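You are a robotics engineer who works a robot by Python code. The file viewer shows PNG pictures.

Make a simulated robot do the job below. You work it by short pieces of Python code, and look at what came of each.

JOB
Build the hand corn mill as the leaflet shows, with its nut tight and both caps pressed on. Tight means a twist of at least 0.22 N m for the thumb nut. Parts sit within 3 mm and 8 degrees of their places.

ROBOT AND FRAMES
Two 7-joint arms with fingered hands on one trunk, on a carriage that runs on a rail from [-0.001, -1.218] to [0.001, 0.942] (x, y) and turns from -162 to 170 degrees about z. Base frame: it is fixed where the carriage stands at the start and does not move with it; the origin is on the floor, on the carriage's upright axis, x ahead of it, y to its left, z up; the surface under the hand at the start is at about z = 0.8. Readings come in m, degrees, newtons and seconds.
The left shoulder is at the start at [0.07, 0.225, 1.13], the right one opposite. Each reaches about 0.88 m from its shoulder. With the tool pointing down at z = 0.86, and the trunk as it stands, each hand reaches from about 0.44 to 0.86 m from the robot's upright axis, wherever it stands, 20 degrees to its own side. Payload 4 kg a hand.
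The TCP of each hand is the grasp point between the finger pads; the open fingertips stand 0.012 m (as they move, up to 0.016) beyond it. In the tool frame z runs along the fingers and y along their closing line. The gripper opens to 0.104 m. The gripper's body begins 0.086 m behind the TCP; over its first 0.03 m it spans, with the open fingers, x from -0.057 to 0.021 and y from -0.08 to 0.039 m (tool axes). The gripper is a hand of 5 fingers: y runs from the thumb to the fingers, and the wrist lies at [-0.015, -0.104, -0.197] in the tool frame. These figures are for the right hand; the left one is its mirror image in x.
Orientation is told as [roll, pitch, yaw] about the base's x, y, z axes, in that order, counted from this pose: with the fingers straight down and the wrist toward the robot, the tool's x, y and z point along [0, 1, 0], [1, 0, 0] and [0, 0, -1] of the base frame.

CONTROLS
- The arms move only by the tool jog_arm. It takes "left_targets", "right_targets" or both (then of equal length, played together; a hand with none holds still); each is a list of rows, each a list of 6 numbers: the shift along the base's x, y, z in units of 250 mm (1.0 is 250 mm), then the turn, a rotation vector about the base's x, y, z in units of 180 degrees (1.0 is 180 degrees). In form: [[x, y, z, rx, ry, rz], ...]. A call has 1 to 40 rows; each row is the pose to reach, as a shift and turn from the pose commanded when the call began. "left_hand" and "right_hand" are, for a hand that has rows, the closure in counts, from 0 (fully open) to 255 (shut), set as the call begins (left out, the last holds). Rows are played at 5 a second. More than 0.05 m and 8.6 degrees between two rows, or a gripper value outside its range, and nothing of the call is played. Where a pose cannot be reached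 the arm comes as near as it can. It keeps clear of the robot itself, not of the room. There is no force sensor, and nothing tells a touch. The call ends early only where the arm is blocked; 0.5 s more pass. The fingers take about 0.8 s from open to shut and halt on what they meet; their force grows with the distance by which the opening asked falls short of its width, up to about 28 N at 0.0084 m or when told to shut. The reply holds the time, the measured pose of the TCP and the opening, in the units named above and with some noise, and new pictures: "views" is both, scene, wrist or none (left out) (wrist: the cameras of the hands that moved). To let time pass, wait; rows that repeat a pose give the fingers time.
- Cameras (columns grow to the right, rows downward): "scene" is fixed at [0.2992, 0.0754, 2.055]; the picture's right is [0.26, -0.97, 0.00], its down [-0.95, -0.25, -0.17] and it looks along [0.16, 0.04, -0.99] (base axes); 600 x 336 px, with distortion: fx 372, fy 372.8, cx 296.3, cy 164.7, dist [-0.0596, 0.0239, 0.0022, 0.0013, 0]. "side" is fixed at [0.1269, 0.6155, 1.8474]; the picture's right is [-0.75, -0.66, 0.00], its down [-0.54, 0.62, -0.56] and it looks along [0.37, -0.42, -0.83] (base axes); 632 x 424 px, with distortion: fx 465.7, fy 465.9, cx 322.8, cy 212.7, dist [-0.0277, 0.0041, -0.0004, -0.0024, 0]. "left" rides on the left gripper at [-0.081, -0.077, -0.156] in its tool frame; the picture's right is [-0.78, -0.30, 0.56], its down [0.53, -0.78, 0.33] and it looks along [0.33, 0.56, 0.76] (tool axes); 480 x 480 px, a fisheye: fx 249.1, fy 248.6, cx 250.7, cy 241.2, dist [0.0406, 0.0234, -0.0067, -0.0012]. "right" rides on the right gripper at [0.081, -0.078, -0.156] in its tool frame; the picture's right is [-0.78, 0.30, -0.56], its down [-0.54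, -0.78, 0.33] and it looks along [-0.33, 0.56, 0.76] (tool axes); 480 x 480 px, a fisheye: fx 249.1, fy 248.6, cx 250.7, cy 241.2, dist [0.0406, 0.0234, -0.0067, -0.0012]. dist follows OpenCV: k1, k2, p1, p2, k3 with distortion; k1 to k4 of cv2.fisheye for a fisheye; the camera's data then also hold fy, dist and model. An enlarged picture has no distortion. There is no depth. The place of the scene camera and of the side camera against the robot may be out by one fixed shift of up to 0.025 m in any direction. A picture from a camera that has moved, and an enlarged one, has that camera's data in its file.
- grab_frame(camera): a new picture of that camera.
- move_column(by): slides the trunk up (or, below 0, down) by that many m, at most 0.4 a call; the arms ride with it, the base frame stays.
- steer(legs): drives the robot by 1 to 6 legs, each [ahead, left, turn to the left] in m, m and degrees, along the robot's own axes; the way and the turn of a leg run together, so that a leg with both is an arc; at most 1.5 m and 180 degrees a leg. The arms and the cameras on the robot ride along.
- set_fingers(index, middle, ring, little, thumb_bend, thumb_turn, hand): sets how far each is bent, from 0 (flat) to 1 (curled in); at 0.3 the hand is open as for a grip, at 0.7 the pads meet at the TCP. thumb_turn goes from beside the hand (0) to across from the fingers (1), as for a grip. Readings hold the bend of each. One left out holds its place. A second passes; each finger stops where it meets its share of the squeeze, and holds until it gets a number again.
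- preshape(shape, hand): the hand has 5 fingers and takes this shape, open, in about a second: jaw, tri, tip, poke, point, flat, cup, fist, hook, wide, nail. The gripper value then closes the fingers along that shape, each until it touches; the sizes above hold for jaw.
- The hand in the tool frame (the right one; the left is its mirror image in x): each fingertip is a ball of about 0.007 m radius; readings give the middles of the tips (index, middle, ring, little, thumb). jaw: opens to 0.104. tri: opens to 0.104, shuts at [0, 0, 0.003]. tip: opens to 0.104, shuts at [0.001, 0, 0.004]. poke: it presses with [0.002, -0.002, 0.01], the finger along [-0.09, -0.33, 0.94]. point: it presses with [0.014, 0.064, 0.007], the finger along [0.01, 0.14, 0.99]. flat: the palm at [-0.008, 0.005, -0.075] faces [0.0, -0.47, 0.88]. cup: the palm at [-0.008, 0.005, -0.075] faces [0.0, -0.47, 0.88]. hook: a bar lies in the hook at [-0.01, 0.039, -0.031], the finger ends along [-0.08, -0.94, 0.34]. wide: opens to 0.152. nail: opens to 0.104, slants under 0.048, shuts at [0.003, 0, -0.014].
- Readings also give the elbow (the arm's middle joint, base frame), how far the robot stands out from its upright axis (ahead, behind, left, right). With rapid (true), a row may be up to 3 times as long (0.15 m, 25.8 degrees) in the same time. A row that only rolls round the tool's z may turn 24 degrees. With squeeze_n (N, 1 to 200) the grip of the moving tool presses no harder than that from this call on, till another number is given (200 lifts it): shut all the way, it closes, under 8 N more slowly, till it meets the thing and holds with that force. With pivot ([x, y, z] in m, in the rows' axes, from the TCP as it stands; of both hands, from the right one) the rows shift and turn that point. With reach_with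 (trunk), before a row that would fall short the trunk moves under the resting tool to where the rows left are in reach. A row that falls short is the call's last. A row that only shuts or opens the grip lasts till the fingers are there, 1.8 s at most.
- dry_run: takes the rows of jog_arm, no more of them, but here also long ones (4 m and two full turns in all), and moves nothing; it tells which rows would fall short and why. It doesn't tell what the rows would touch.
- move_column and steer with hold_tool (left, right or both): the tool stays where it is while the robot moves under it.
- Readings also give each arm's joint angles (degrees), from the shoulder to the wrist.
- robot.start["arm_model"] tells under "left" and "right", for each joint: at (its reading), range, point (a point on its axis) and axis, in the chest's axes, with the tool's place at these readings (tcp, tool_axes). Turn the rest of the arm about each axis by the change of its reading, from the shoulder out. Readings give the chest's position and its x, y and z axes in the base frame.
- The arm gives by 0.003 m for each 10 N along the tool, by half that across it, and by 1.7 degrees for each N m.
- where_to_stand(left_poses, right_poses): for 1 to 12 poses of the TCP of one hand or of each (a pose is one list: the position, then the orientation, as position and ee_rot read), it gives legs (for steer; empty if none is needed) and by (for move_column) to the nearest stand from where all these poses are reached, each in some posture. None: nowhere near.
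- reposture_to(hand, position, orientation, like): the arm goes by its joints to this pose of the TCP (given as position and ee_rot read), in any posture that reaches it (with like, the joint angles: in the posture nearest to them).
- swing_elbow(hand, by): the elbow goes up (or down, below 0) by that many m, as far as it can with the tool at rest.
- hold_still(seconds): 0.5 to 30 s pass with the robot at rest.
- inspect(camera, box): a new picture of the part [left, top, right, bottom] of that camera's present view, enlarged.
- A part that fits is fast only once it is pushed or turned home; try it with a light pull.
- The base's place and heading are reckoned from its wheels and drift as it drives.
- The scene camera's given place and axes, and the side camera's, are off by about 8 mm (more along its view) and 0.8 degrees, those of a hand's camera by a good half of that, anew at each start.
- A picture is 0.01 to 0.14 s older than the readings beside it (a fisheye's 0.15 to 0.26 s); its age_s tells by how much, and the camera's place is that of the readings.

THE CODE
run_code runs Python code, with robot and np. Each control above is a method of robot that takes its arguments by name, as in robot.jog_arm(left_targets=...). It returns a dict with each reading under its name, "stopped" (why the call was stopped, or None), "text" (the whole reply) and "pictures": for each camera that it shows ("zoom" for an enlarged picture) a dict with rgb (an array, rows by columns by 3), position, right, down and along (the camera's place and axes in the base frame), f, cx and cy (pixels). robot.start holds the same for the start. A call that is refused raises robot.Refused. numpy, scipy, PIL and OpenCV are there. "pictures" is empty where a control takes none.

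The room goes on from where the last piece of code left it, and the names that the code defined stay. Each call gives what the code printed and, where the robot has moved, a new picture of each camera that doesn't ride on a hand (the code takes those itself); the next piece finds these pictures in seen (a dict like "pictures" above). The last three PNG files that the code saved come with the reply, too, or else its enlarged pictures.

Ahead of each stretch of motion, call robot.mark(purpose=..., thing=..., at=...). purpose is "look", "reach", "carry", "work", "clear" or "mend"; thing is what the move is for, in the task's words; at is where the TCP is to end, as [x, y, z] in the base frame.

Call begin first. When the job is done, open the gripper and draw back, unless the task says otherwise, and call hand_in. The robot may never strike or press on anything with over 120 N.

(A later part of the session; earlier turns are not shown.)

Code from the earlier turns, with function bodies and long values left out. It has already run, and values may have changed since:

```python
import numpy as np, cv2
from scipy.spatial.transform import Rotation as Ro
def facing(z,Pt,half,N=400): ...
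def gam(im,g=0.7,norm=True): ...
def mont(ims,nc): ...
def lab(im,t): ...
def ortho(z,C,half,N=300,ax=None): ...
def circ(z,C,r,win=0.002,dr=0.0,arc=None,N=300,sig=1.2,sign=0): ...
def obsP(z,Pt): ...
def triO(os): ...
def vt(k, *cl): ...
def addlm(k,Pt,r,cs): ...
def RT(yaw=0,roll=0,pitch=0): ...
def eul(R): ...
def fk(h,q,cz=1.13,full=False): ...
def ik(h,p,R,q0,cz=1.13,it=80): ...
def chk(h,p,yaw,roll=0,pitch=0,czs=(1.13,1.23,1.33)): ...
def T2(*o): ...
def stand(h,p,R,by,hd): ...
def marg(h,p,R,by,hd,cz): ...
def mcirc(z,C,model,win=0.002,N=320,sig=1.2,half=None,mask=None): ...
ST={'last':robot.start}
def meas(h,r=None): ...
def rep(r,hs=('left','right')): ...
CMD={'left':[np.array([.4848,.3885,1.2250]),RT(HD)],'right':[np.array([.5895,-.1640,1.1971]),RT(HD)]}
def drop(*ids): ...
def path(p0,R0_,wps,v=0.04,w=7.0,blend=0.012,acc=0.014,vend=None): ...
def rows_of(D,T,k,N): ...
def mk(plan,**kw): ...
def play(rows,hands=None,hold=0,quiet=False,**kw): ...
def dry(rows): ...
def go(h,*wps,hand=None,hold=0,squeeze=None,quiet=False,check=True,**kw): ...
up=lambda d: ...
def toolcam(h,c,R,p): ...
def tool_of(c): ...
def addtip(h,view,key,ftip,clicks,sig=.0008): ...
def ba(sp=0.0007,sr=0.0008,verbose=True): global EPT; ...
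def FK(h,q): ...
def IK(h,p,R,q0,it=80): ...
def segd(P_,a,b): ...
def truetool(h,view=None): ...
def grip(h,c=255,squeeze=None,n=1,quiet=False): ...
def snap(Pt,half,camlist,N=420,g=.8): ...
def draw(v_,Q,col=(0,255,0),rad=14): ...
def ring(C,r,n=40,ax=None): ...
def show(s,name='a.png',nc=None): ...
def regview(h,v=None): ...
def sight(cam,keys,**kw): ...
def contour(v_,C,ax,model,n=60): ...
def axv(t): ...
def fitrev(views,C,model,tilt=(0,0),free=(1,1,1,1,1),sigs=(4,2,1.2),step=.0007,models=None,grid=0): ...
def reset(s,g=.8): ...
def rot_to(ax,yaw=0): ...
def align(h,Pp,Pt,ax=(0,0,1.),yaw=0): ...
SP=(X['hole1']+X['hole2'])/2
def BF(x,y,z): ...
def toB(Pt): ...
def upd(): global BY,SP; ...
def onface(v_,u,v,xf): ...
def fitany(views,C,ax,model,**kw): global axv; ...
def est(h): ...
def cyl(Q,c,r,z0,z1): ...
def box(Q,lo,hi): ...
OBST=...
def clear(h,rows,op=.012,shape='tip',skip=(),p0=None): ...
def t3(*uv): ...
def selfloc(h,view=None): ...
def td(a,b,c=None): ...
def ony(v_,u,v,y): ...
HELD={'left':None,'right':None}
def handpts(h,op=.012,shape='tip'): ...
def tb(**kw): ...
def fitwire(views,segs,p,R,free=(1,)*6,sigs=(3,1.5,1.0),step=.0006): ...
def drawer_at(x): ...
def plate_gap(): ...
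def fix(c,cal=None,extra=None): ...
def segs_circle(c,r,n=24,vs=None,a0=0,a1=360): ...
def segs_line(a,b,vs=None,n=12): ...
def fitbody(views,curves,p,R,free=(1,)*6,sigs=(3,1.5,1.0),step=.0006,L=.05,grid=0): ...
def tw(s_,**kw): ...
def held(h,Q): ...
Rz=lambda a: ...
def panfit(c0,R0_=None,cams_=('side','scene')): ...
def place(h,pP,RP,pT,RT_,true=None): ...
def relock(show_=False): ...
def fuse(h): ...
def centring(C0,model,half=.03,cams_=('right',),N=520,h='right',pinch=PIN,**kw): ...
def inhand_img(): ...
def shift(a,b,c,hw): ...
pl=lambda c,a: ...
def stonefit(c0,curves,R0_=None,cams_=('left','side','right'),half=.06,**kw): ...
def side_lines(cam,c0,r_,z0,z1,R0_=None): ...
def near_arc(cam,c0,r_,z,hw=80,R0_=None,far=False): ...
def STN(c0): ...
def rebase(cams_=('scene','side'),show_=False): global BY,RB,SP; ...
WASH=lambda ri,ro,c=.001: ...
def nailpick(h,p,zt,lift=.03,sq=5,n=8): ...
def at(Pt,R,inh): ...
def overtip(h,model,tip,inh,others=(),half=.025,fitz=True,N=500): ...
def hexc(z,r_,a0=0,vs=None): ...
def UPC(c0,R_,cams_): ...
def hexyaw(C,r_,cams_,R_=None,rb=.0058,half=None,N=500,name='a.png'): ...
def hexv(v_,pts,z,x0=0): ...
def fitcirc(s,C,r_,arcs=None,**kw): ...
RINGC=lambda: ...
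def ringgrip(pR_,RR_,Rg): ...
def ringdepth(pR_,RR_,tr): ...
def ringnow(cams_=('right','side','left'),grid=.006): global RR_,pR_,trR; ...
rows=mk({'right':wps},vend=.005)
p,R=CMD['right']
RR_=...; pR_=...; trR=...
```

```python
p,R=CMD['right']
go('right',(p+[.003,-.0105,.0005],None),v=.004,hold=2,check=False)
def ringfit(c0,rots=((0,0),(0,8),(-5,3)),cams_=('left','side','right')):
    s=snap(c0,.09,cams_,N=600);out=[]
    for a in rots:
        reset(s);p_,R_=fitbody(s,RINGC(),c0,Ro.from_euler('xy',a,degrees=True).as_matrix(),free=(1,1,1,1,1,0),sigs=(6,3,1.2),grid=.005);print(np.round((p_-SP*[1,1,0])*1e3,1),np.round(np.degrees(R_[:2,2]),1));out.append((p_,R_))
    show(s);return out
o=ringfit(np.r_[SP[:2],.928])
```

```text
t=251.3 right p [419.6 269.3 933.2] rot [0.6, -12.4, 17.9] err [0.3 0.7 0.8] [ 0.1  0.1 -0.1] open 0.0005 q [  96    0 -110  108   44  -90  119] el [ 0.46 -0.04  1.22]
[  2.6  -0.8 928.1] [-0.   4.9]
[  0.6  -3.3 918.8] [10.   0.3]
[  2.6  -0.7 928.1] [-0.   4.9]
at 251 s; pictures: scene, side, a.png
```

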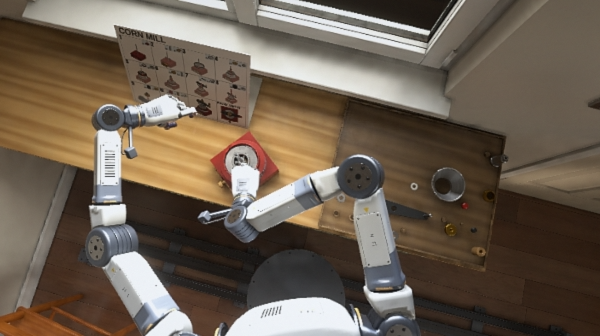

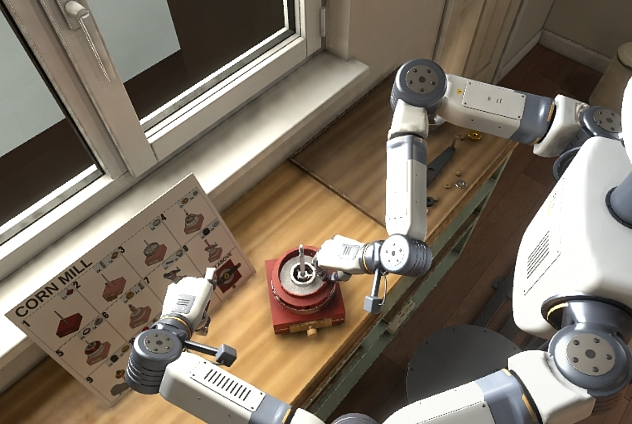

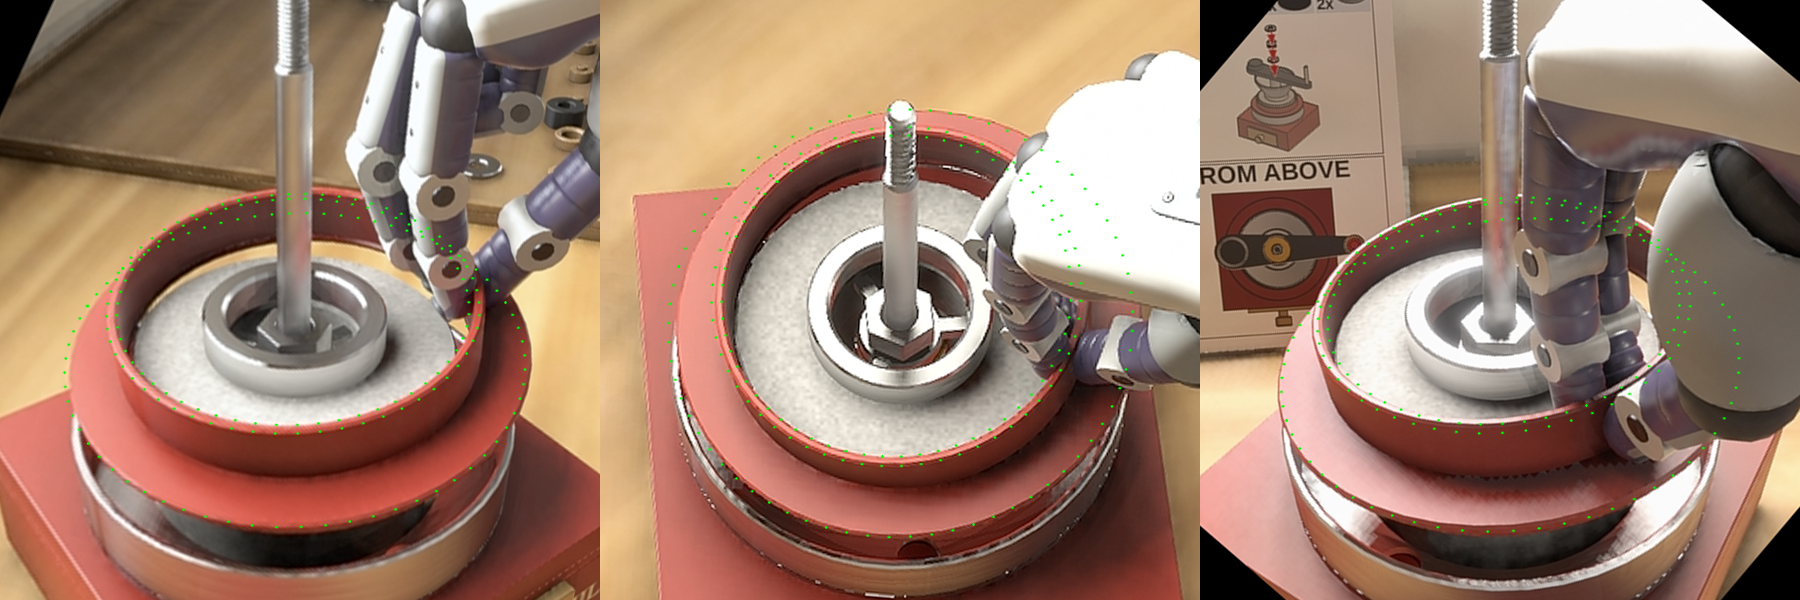

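```python
o=ringfit(np.r_[SP[:2]+[.002,0],.929],((-8,5),(-6,5)))
```

```text
[  1.8   0.  930.3] [2.1 6. ]
[  1.8   0.  930.3] [2.1 6. ]
at 251 s; pictures: a.png
```

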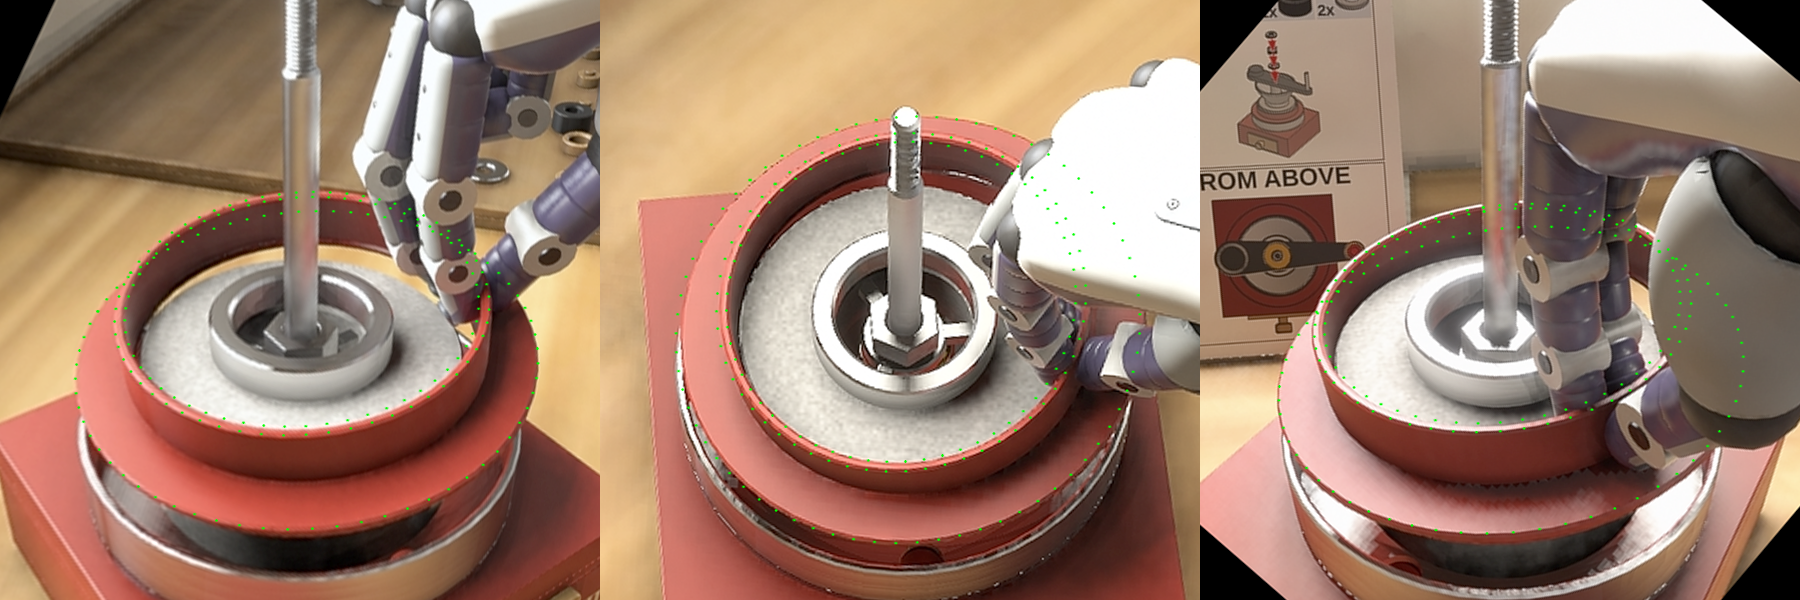

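```python
pR_,RR_=o[0];u=np.array([.953,.302,0]);axT=np.r_[u[:2]*np.sin(np.radians(6.5)),np.cos(np.radians(6.5))]
D=rot_to(axT).T@rot_to(RR_[:,2]);p,R=CMD['right']
pT=np.r_[SP[:2]+[.0026,.0010],.9178]+D@(p-pR_);print((pT-p)*1e3,eul(D@R))
pT[2]=max(pT[2],p[2]-.0102)
go('right',(pT,D@R),v=.004,w=2,hold=2,check=False)
o=ringfit(np.r_[SP[:2]+[.002,0],.919],((-2,6),(-5,4)));ringdepth(*o[0],est('right')[:2])
```

```text
[  0.8859   0.9847 -10.5094] [ 5.6988 -9.8164 16.7026]
t=252.6 right p [418.7 270.8 923.2] rot [5.7, -10.0, 16.5] err [-1.5  1.2  1. ] [ 0.1 -0.2 -0.2] open 0.0003 q [  94    3 -109  108   42  -87  122] el [ 0.46 -0.05  1.2 ]
[  3.   -2.8 919.7] [4.1 1.4]
[  2.8  -2.4 919.4] [4.6 0.4]
tips r [52.1 52.8 63.4] depth [2.6 4.  4.9] ring in hand [ -9.8  11.8 -18.1]
at 253 s; pictures: scene, side, a.png
```

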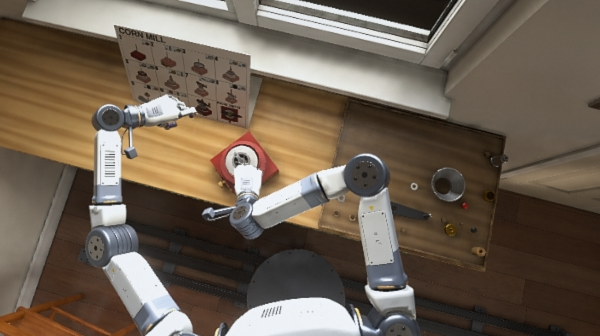

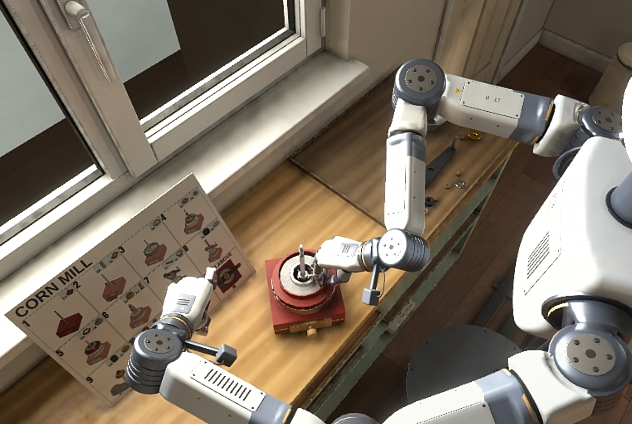

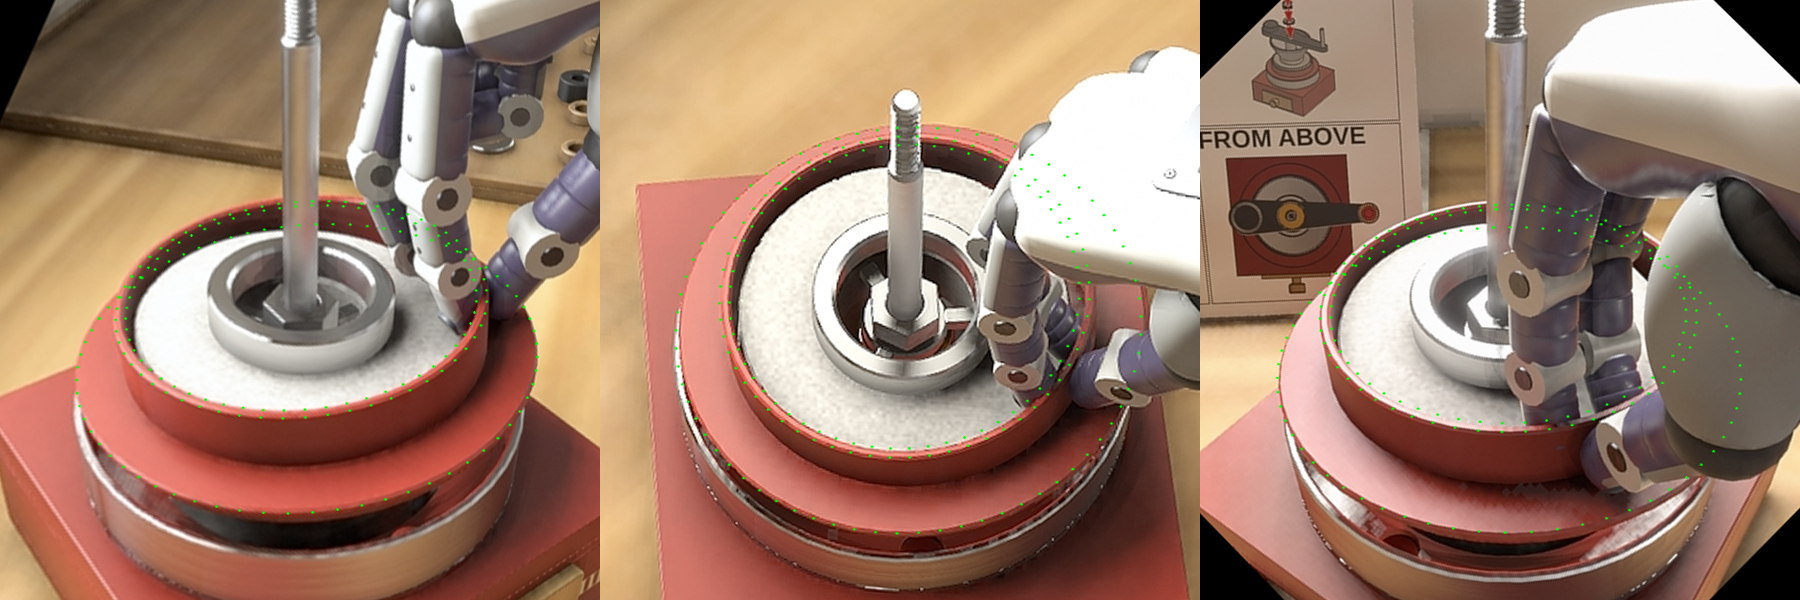

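```python
p,R=CMD['right']
go('right',(p+[-.0008,.0036,-.0005],None),v=.003,hold=2,check=False)
o=ringfit(np.r_[SP[:2]+[.002,0],.918],((-2,6),(-1,4)));ringdepth(*o[0],est('right')[:2])
```

```text
t=253.9 right p [417.7 274.  924.1] rot [5.7, -10.0, 16.6] err [-1.7  0.8  2.4] [ 0.1 -0.2 -0.1] open 0.0001 q [  94    3 -109  108   42  -87  121] el [ 0.46 -0.05  1.2 ]
[  4.6  -4.1 918.9] [ 4.9 -0.9]
[  4.   -4.  919.2] [ 5.  -0.7]
tips r [53.2 53.2 64.3] depth [1.9 2.3 4.1] ring in hand [ -7.6  12.7 -18.1]
at 254 s; pictures: scene, side, a.png
```

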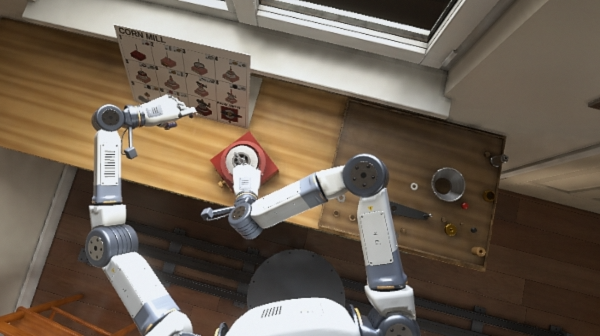

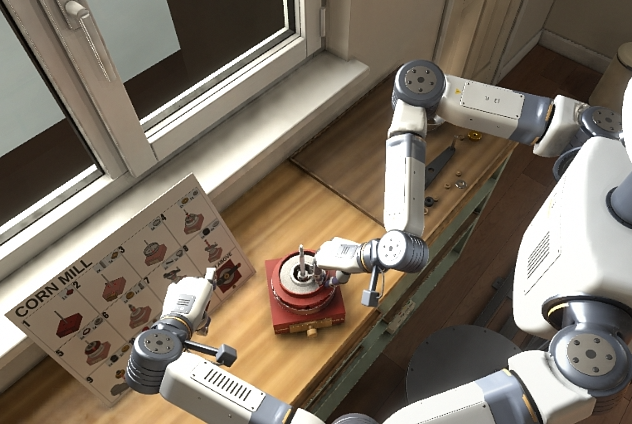

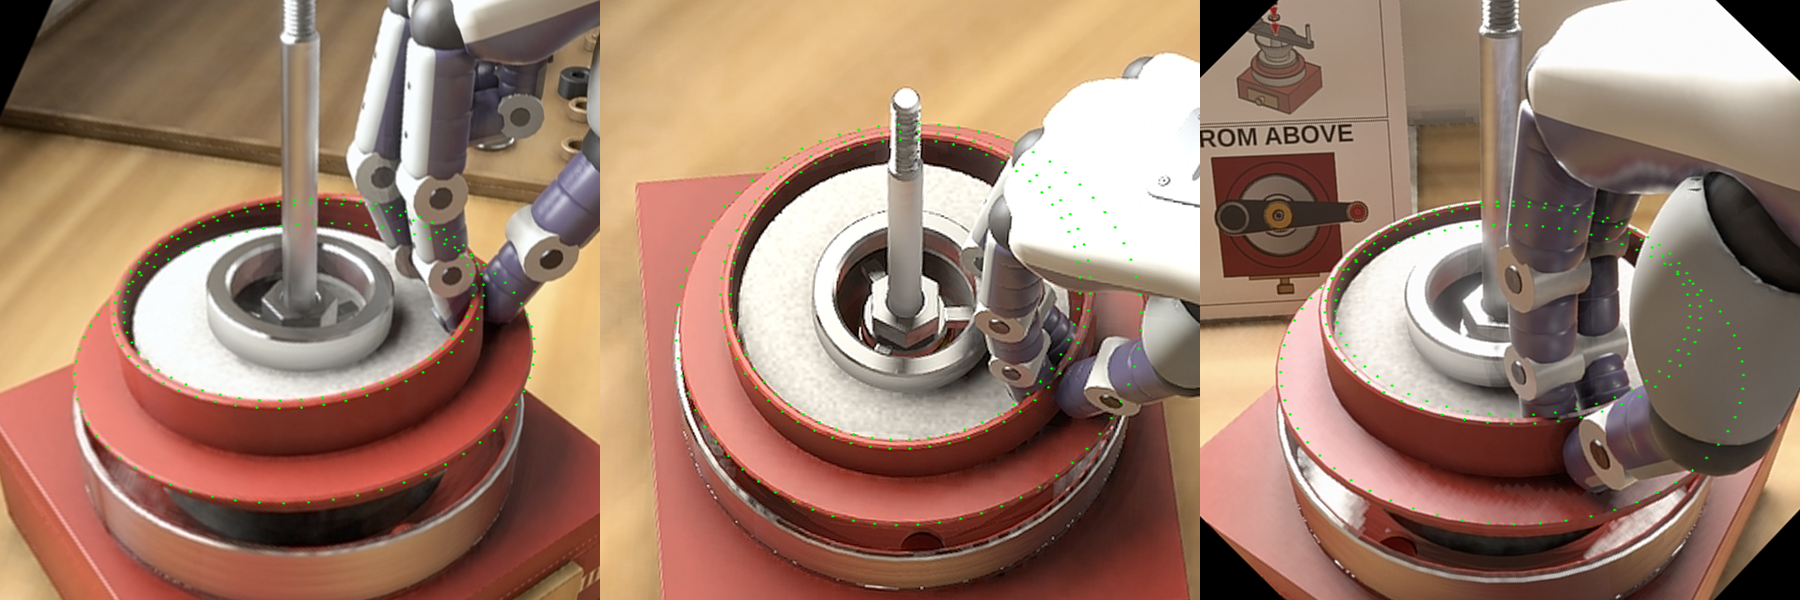

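```python
p,R=CMD['right']
go('right',(p+[-.0012,-.0003,.0012],Rz(5.5)@R),v=.003,w=2,hold=1,check=False)
o=ringfit(np.r_[SP[:2]+[.002,0],.918],((-2,6),(-1,4)));ringdepth(*o[0],est('right')[:2])
```

```text
t=255.1 right p [417.7 273.5 922.7] rot [5.8, -10.0, 22.2] err [-0.5  0.6 -0.2] [ 0.2 -0.1  0. ] open 0.0001 q [  96    5 -110  110   41  -82  118] el [ 0.47 -0.06  1.21]
[  0.7  -2.3 914.8] [ 7.3 -2.6]
[  0.5  -2.3 914.9] [ 7.1 -2.7]
tips r [51.9 50.4 60.6] depth [0.5 0.1 2.7] ring in hand [ -6.8  14.3 -23.9]
at 255 s; pictures: scene, side, a.png
```

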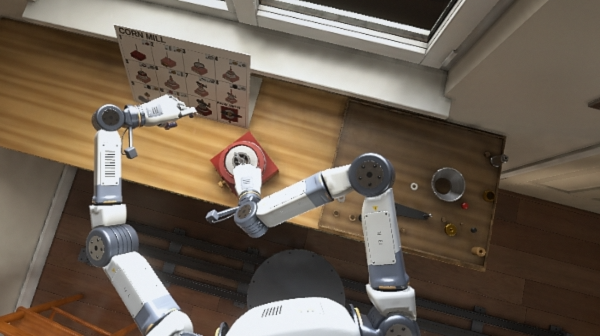

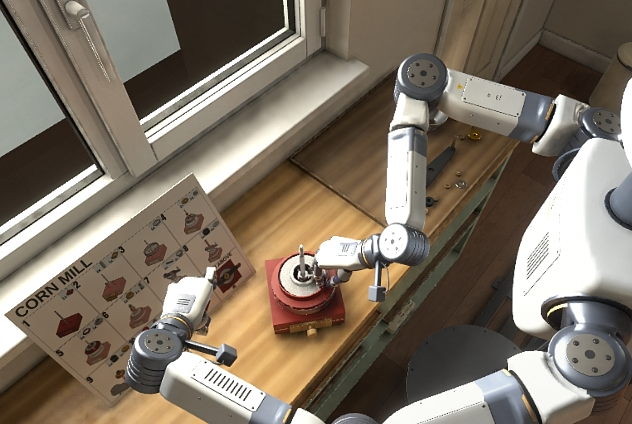

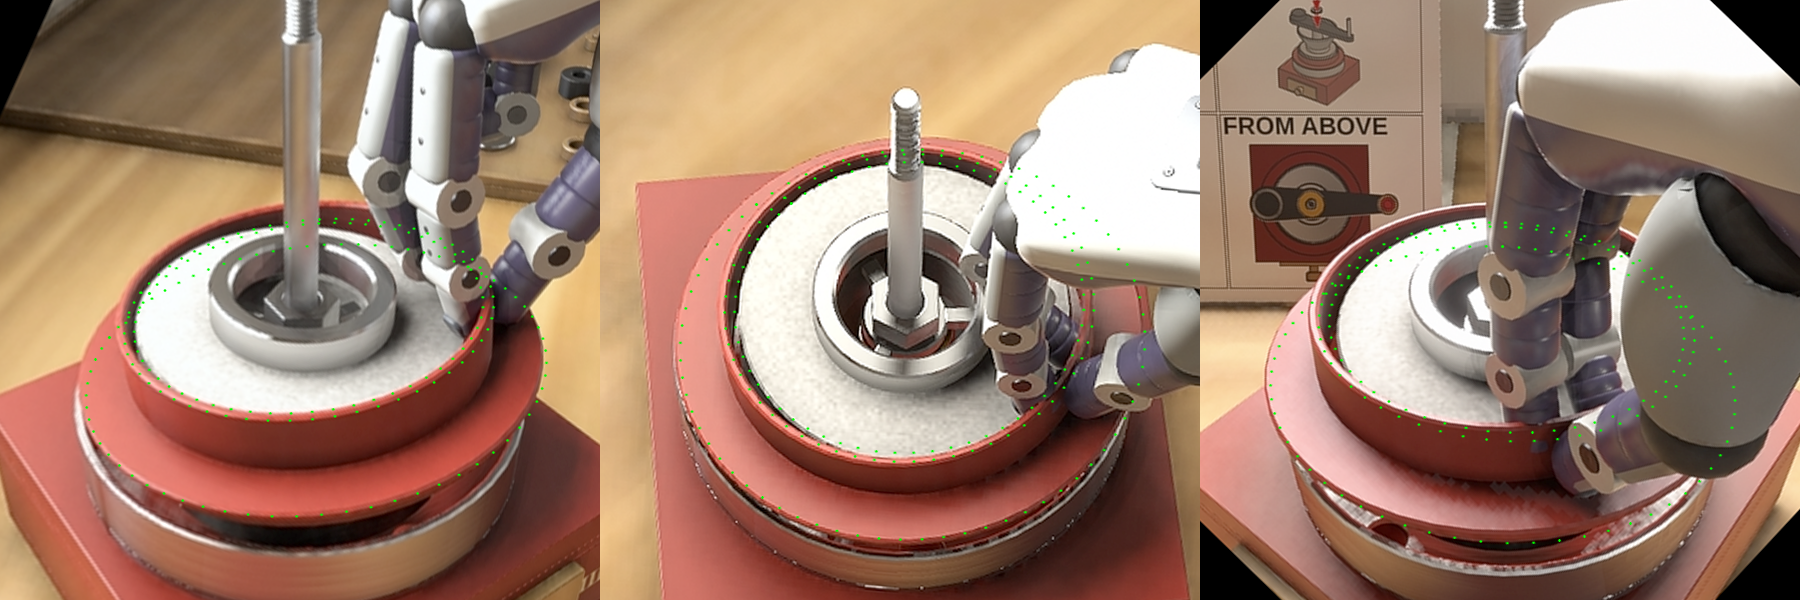

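```python
robot.mark(purpose='clear', thing='red ring', at=[0.41,0.27,0.95])
HELD['right']=None
grip('right',215,n=2)
p,R=CMD['right'];go('right',(p+[-.004,-.002,.03],None),v=.015,hold=1,check=False)
o=ringfit(np.r_[SP[:2],.909],((0,0),(0,2)),('left','side','right'))
```

```text
t=256.6 right p [415.7 272.6 922.7] rot [5.8, -10.1, 22.2] err [-2.5 -0.3 -0.2] [ 0.2 -0.2  0. ] open 0.0181 q [  96    4 -110  110   41  -82  119] el [ 0.47 -0.06  1.21]
  tips [0.0092, 0.0151, 0.0039] [0.0005, -0.0163, 0.0034] [0.64, 0.65, 0.95, 0.97, 0.64, 1.0]
t=257.7 right p [414.7 272.1 951.7] rot [5.8, -10.0, 22.2] err [ 0.5  1.2 -1.2] [ 0.2 -0.1  0. ] open 0.0169 q [  98    6 -107  112   44  -84  117] el [ 0.47 -0.06  1.23]
[  0.9  -2.7 909.7] [ 3.7 -1.2]
[  0.9  -2.7 909.7] [ 3.7 -1.2]
at 258 s; pictures: scene, side, a.png
```

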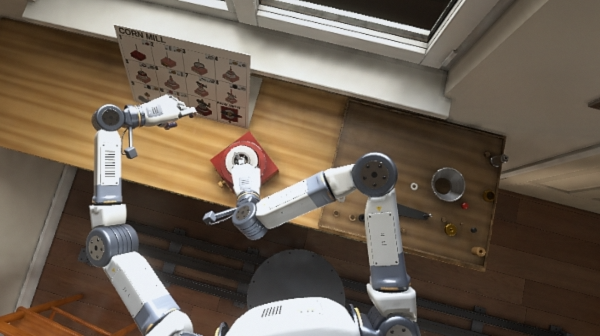

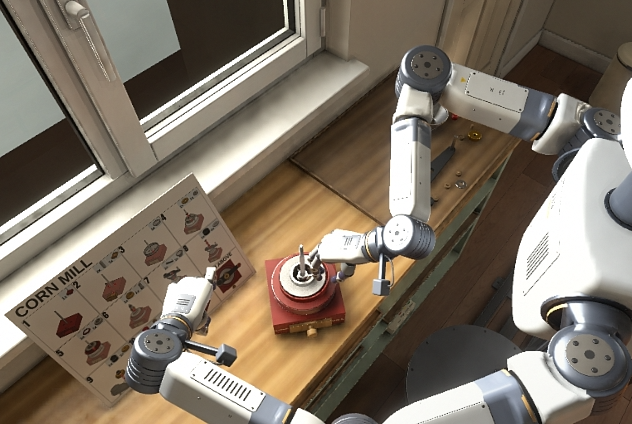

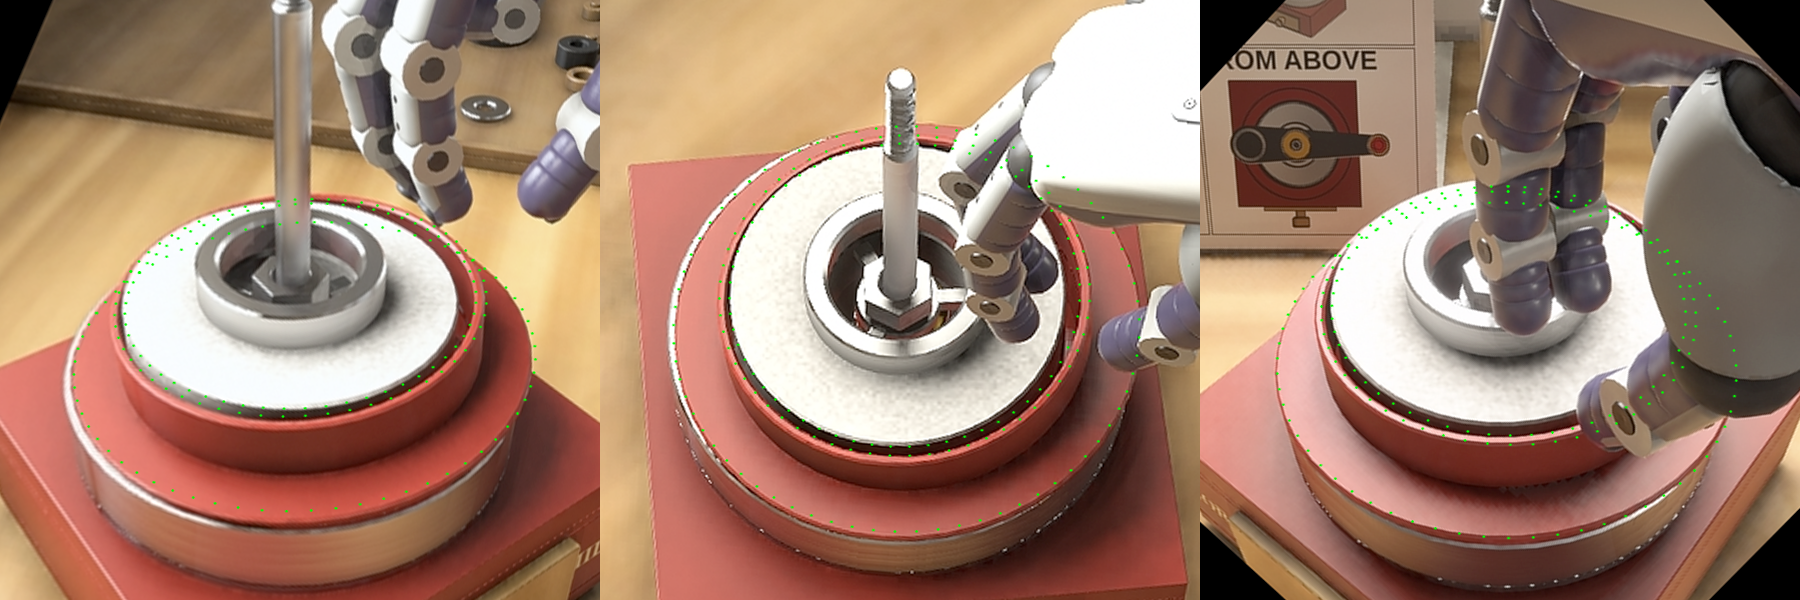

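```python
s=snap(np.r_[SP[:2],.89],.082,('left','side','right','scene'),N=950);show({k:s[k] for k in('left','side')},'a.png');show({k:s[k] for k in('right','scene')},'b.png')
```

```text
at 258 s; pictures: a.png, b.png
```

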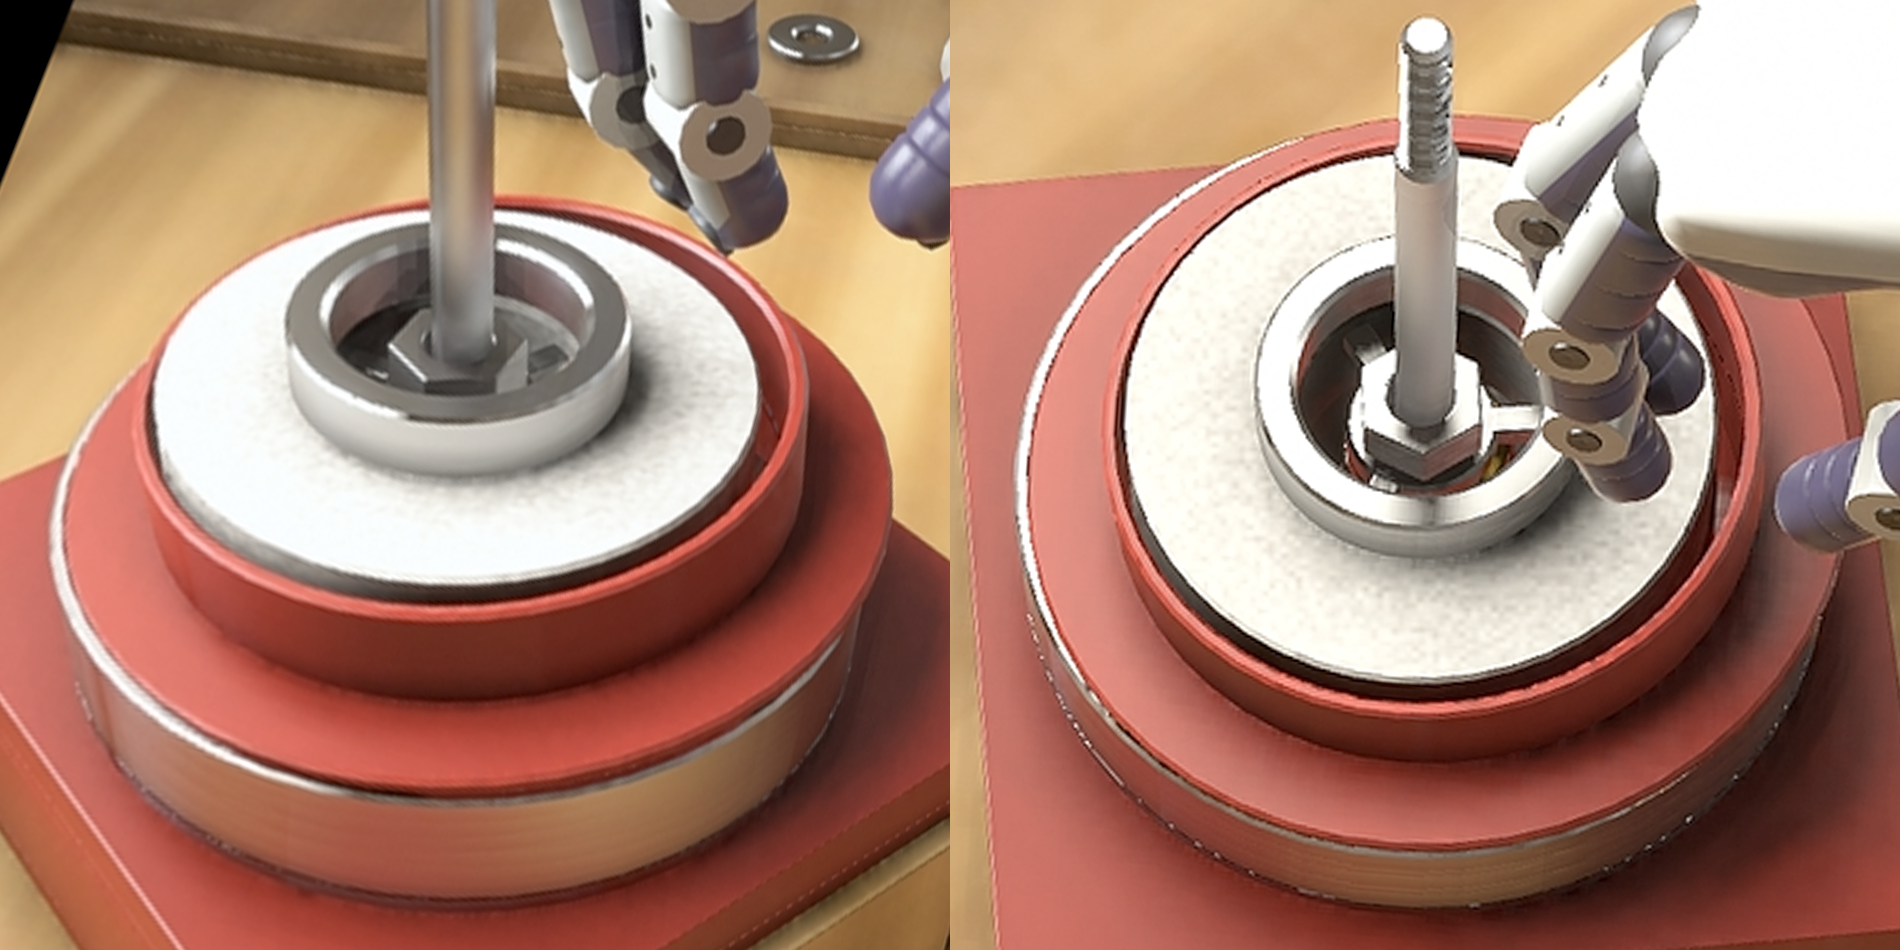

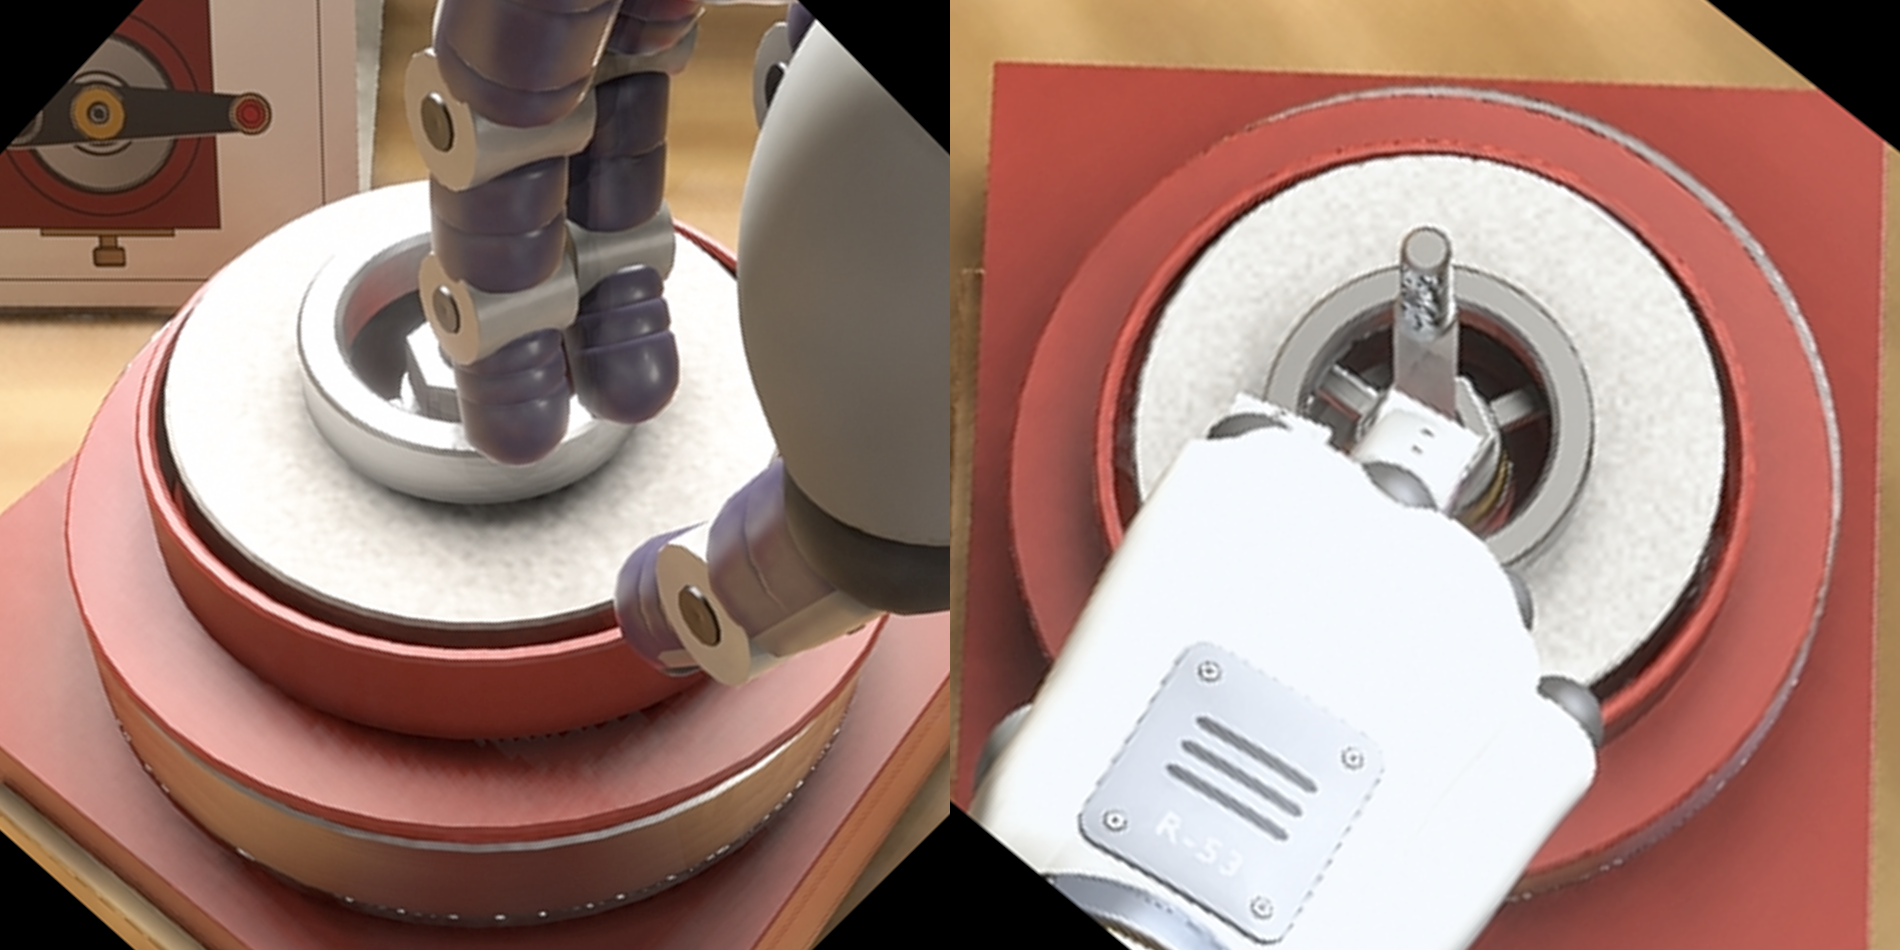

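```python
c0=np.r_[SP[:2]+[-.001,0],.9095];cur=[]
for c in('left','side','right'): cur+=[near_arc(c,c0,.0708,-.0187,85,np.eye(3)),near_arc(c,c0,.0558,-.0187,60,np.eye(3)),near_arc(c,c0,.0555,0,90,np.eye(3))]
cur+=[segs_circle((0,0,-.0187),.0708,70,('scene',),-110,130),segs_circle((0,0,0),.0555,70,('scene',),-110,130)]
reset(s);pR_,RR_=fitbody(s,cur,c0,Ro.from_euler('y',3,degrees=True).as_matrix(),free=(1,1,1,1,1,0),sigs=(5,2.5,1.3),step=.0004)
print(np.round((pR_-SP*[1,1,0])*1e3,1),np.round(np.degrees(RR_[:2,2]),1),'flange centre',np.round((pR_-RR_[:,2]*.0215-SP*[1,1,0])*1e3,1))
show({k:s[k] for k in('left','side')},'a.png')
```

```text
[  1.7  -1.1 908.9] [4.3 1.7] flange centre [  0.1  -1.7 887.4]
at 258 s; pictures: a.png
```

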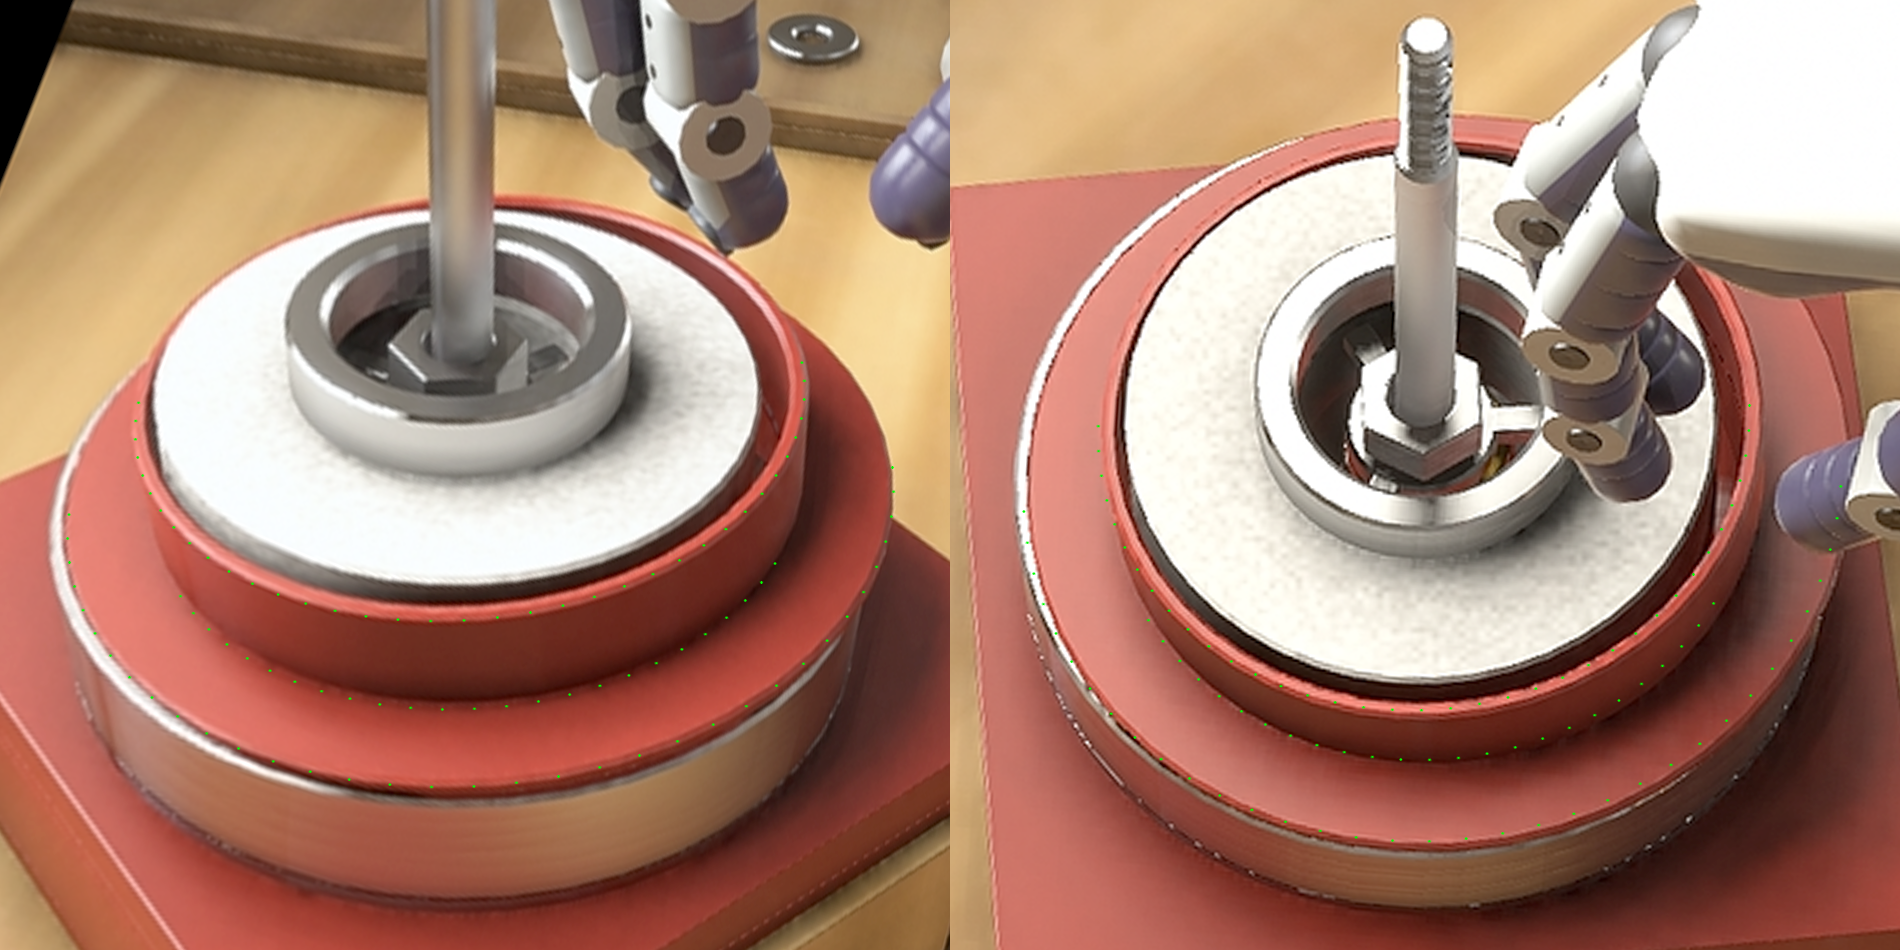

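```python
RC=np.r_[SP[:2]+[-.0008,-.0001],.910];Rg=Ro.from_rotvec(np.radians(3.0)*np.array([-np.sin(.12),np.cos(.12),0])).as_matrix()@RT(5,22.5)
pg=RC+up(-.0032)-Rg@np.array([0,.001,0]);print(pg)
OBST['stone']=lambda Q:np.minimum(cyl(Q,SP,.05,.86,.9115),cyl(Q,SP,.028,.86,.922))
OBST['ring']=lambda Q:np.minimum(cyl(Q,SP,.0558,.86,.911),cyl(Q,SP,.0715,.86,.8905))
p,R=CMD['right'];w1=pg+[-.012,-.055,.04]
rows=mk({'right':[((.412,.245,.951),RT(16,12,-5)),(w1,Rg)]},v=.025);dry(rows);clear('right',rows,.05,'tri');clear('right',rows,.1,'tri')
robot.mark(purpose='mend', thing='red ring', at=pg.tolist())
play(rows,{'right':110},quiet=True)
r=robot.set_fingers(index=.21,middle=.21,thumb_bend=.17,hand='right');ST['last']=r;print(r['right_fingertips'])
rows=mk({'right':[(pg+up(.034),Rg),(pg+up(.014),Rg)]},v=.025,vend=.005,blend=.008);dry(rows)
if clear('right',rows,.128,'tri')>.002:
    play(rows,hold=2);e,R=fuse('right');print('need',(pg-e)*1e3)
    s=snap(RC,.09,('left','side','right'),N=600);show(s)
```

```text
[0.4662 0.2909 0.9069]
clear mm: {'spindle': (7, 0.25, [10, 43, -37]), 'stone': (20, 3.5, [6, 30, 4]), 'ring': (20, 5.0, [-11, 30, 4])} rows 5
clear mm: {'spindle': (-10, 0.5, [7, 59, -13]), 'stone': (20, 3.0, [6, 55, 4]), 'ring': (22, 4.25, [-11, 55, 4])} rows 5
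[[0.0072, 0.0679, -0.0015], [-0.011, 0.0742, 0.0014], [-0.0252, -0.0071, -0.0555], [-0.0357, -0.0093, -0.0623], [-0.0049, -0.0702, -0.0034]]
clear mm: {'spindle': (11, 5.0, [5, -1, -98]), 'pan': (14, 5.0, [-11, 69, 4]), 'stone': (10, 4.75, [-11, 69, 4]), 'ring': (4, 4.75, [-11, 69, 4])} rows 5
t=262.0 right p [464.6 291.  921.4] rot [22.1, 3.1, 5.2] err [-1.6  0.1  0.5] [-0.3  0.1  0.2] open 0.1267 q [  90   12 -104  102   46  -73  126] el [ 0.48 -0.1   1.18]
need [  0.6371  -0.8206 -13.2531]
at 262 s; pictures: scene, side, a.png
```

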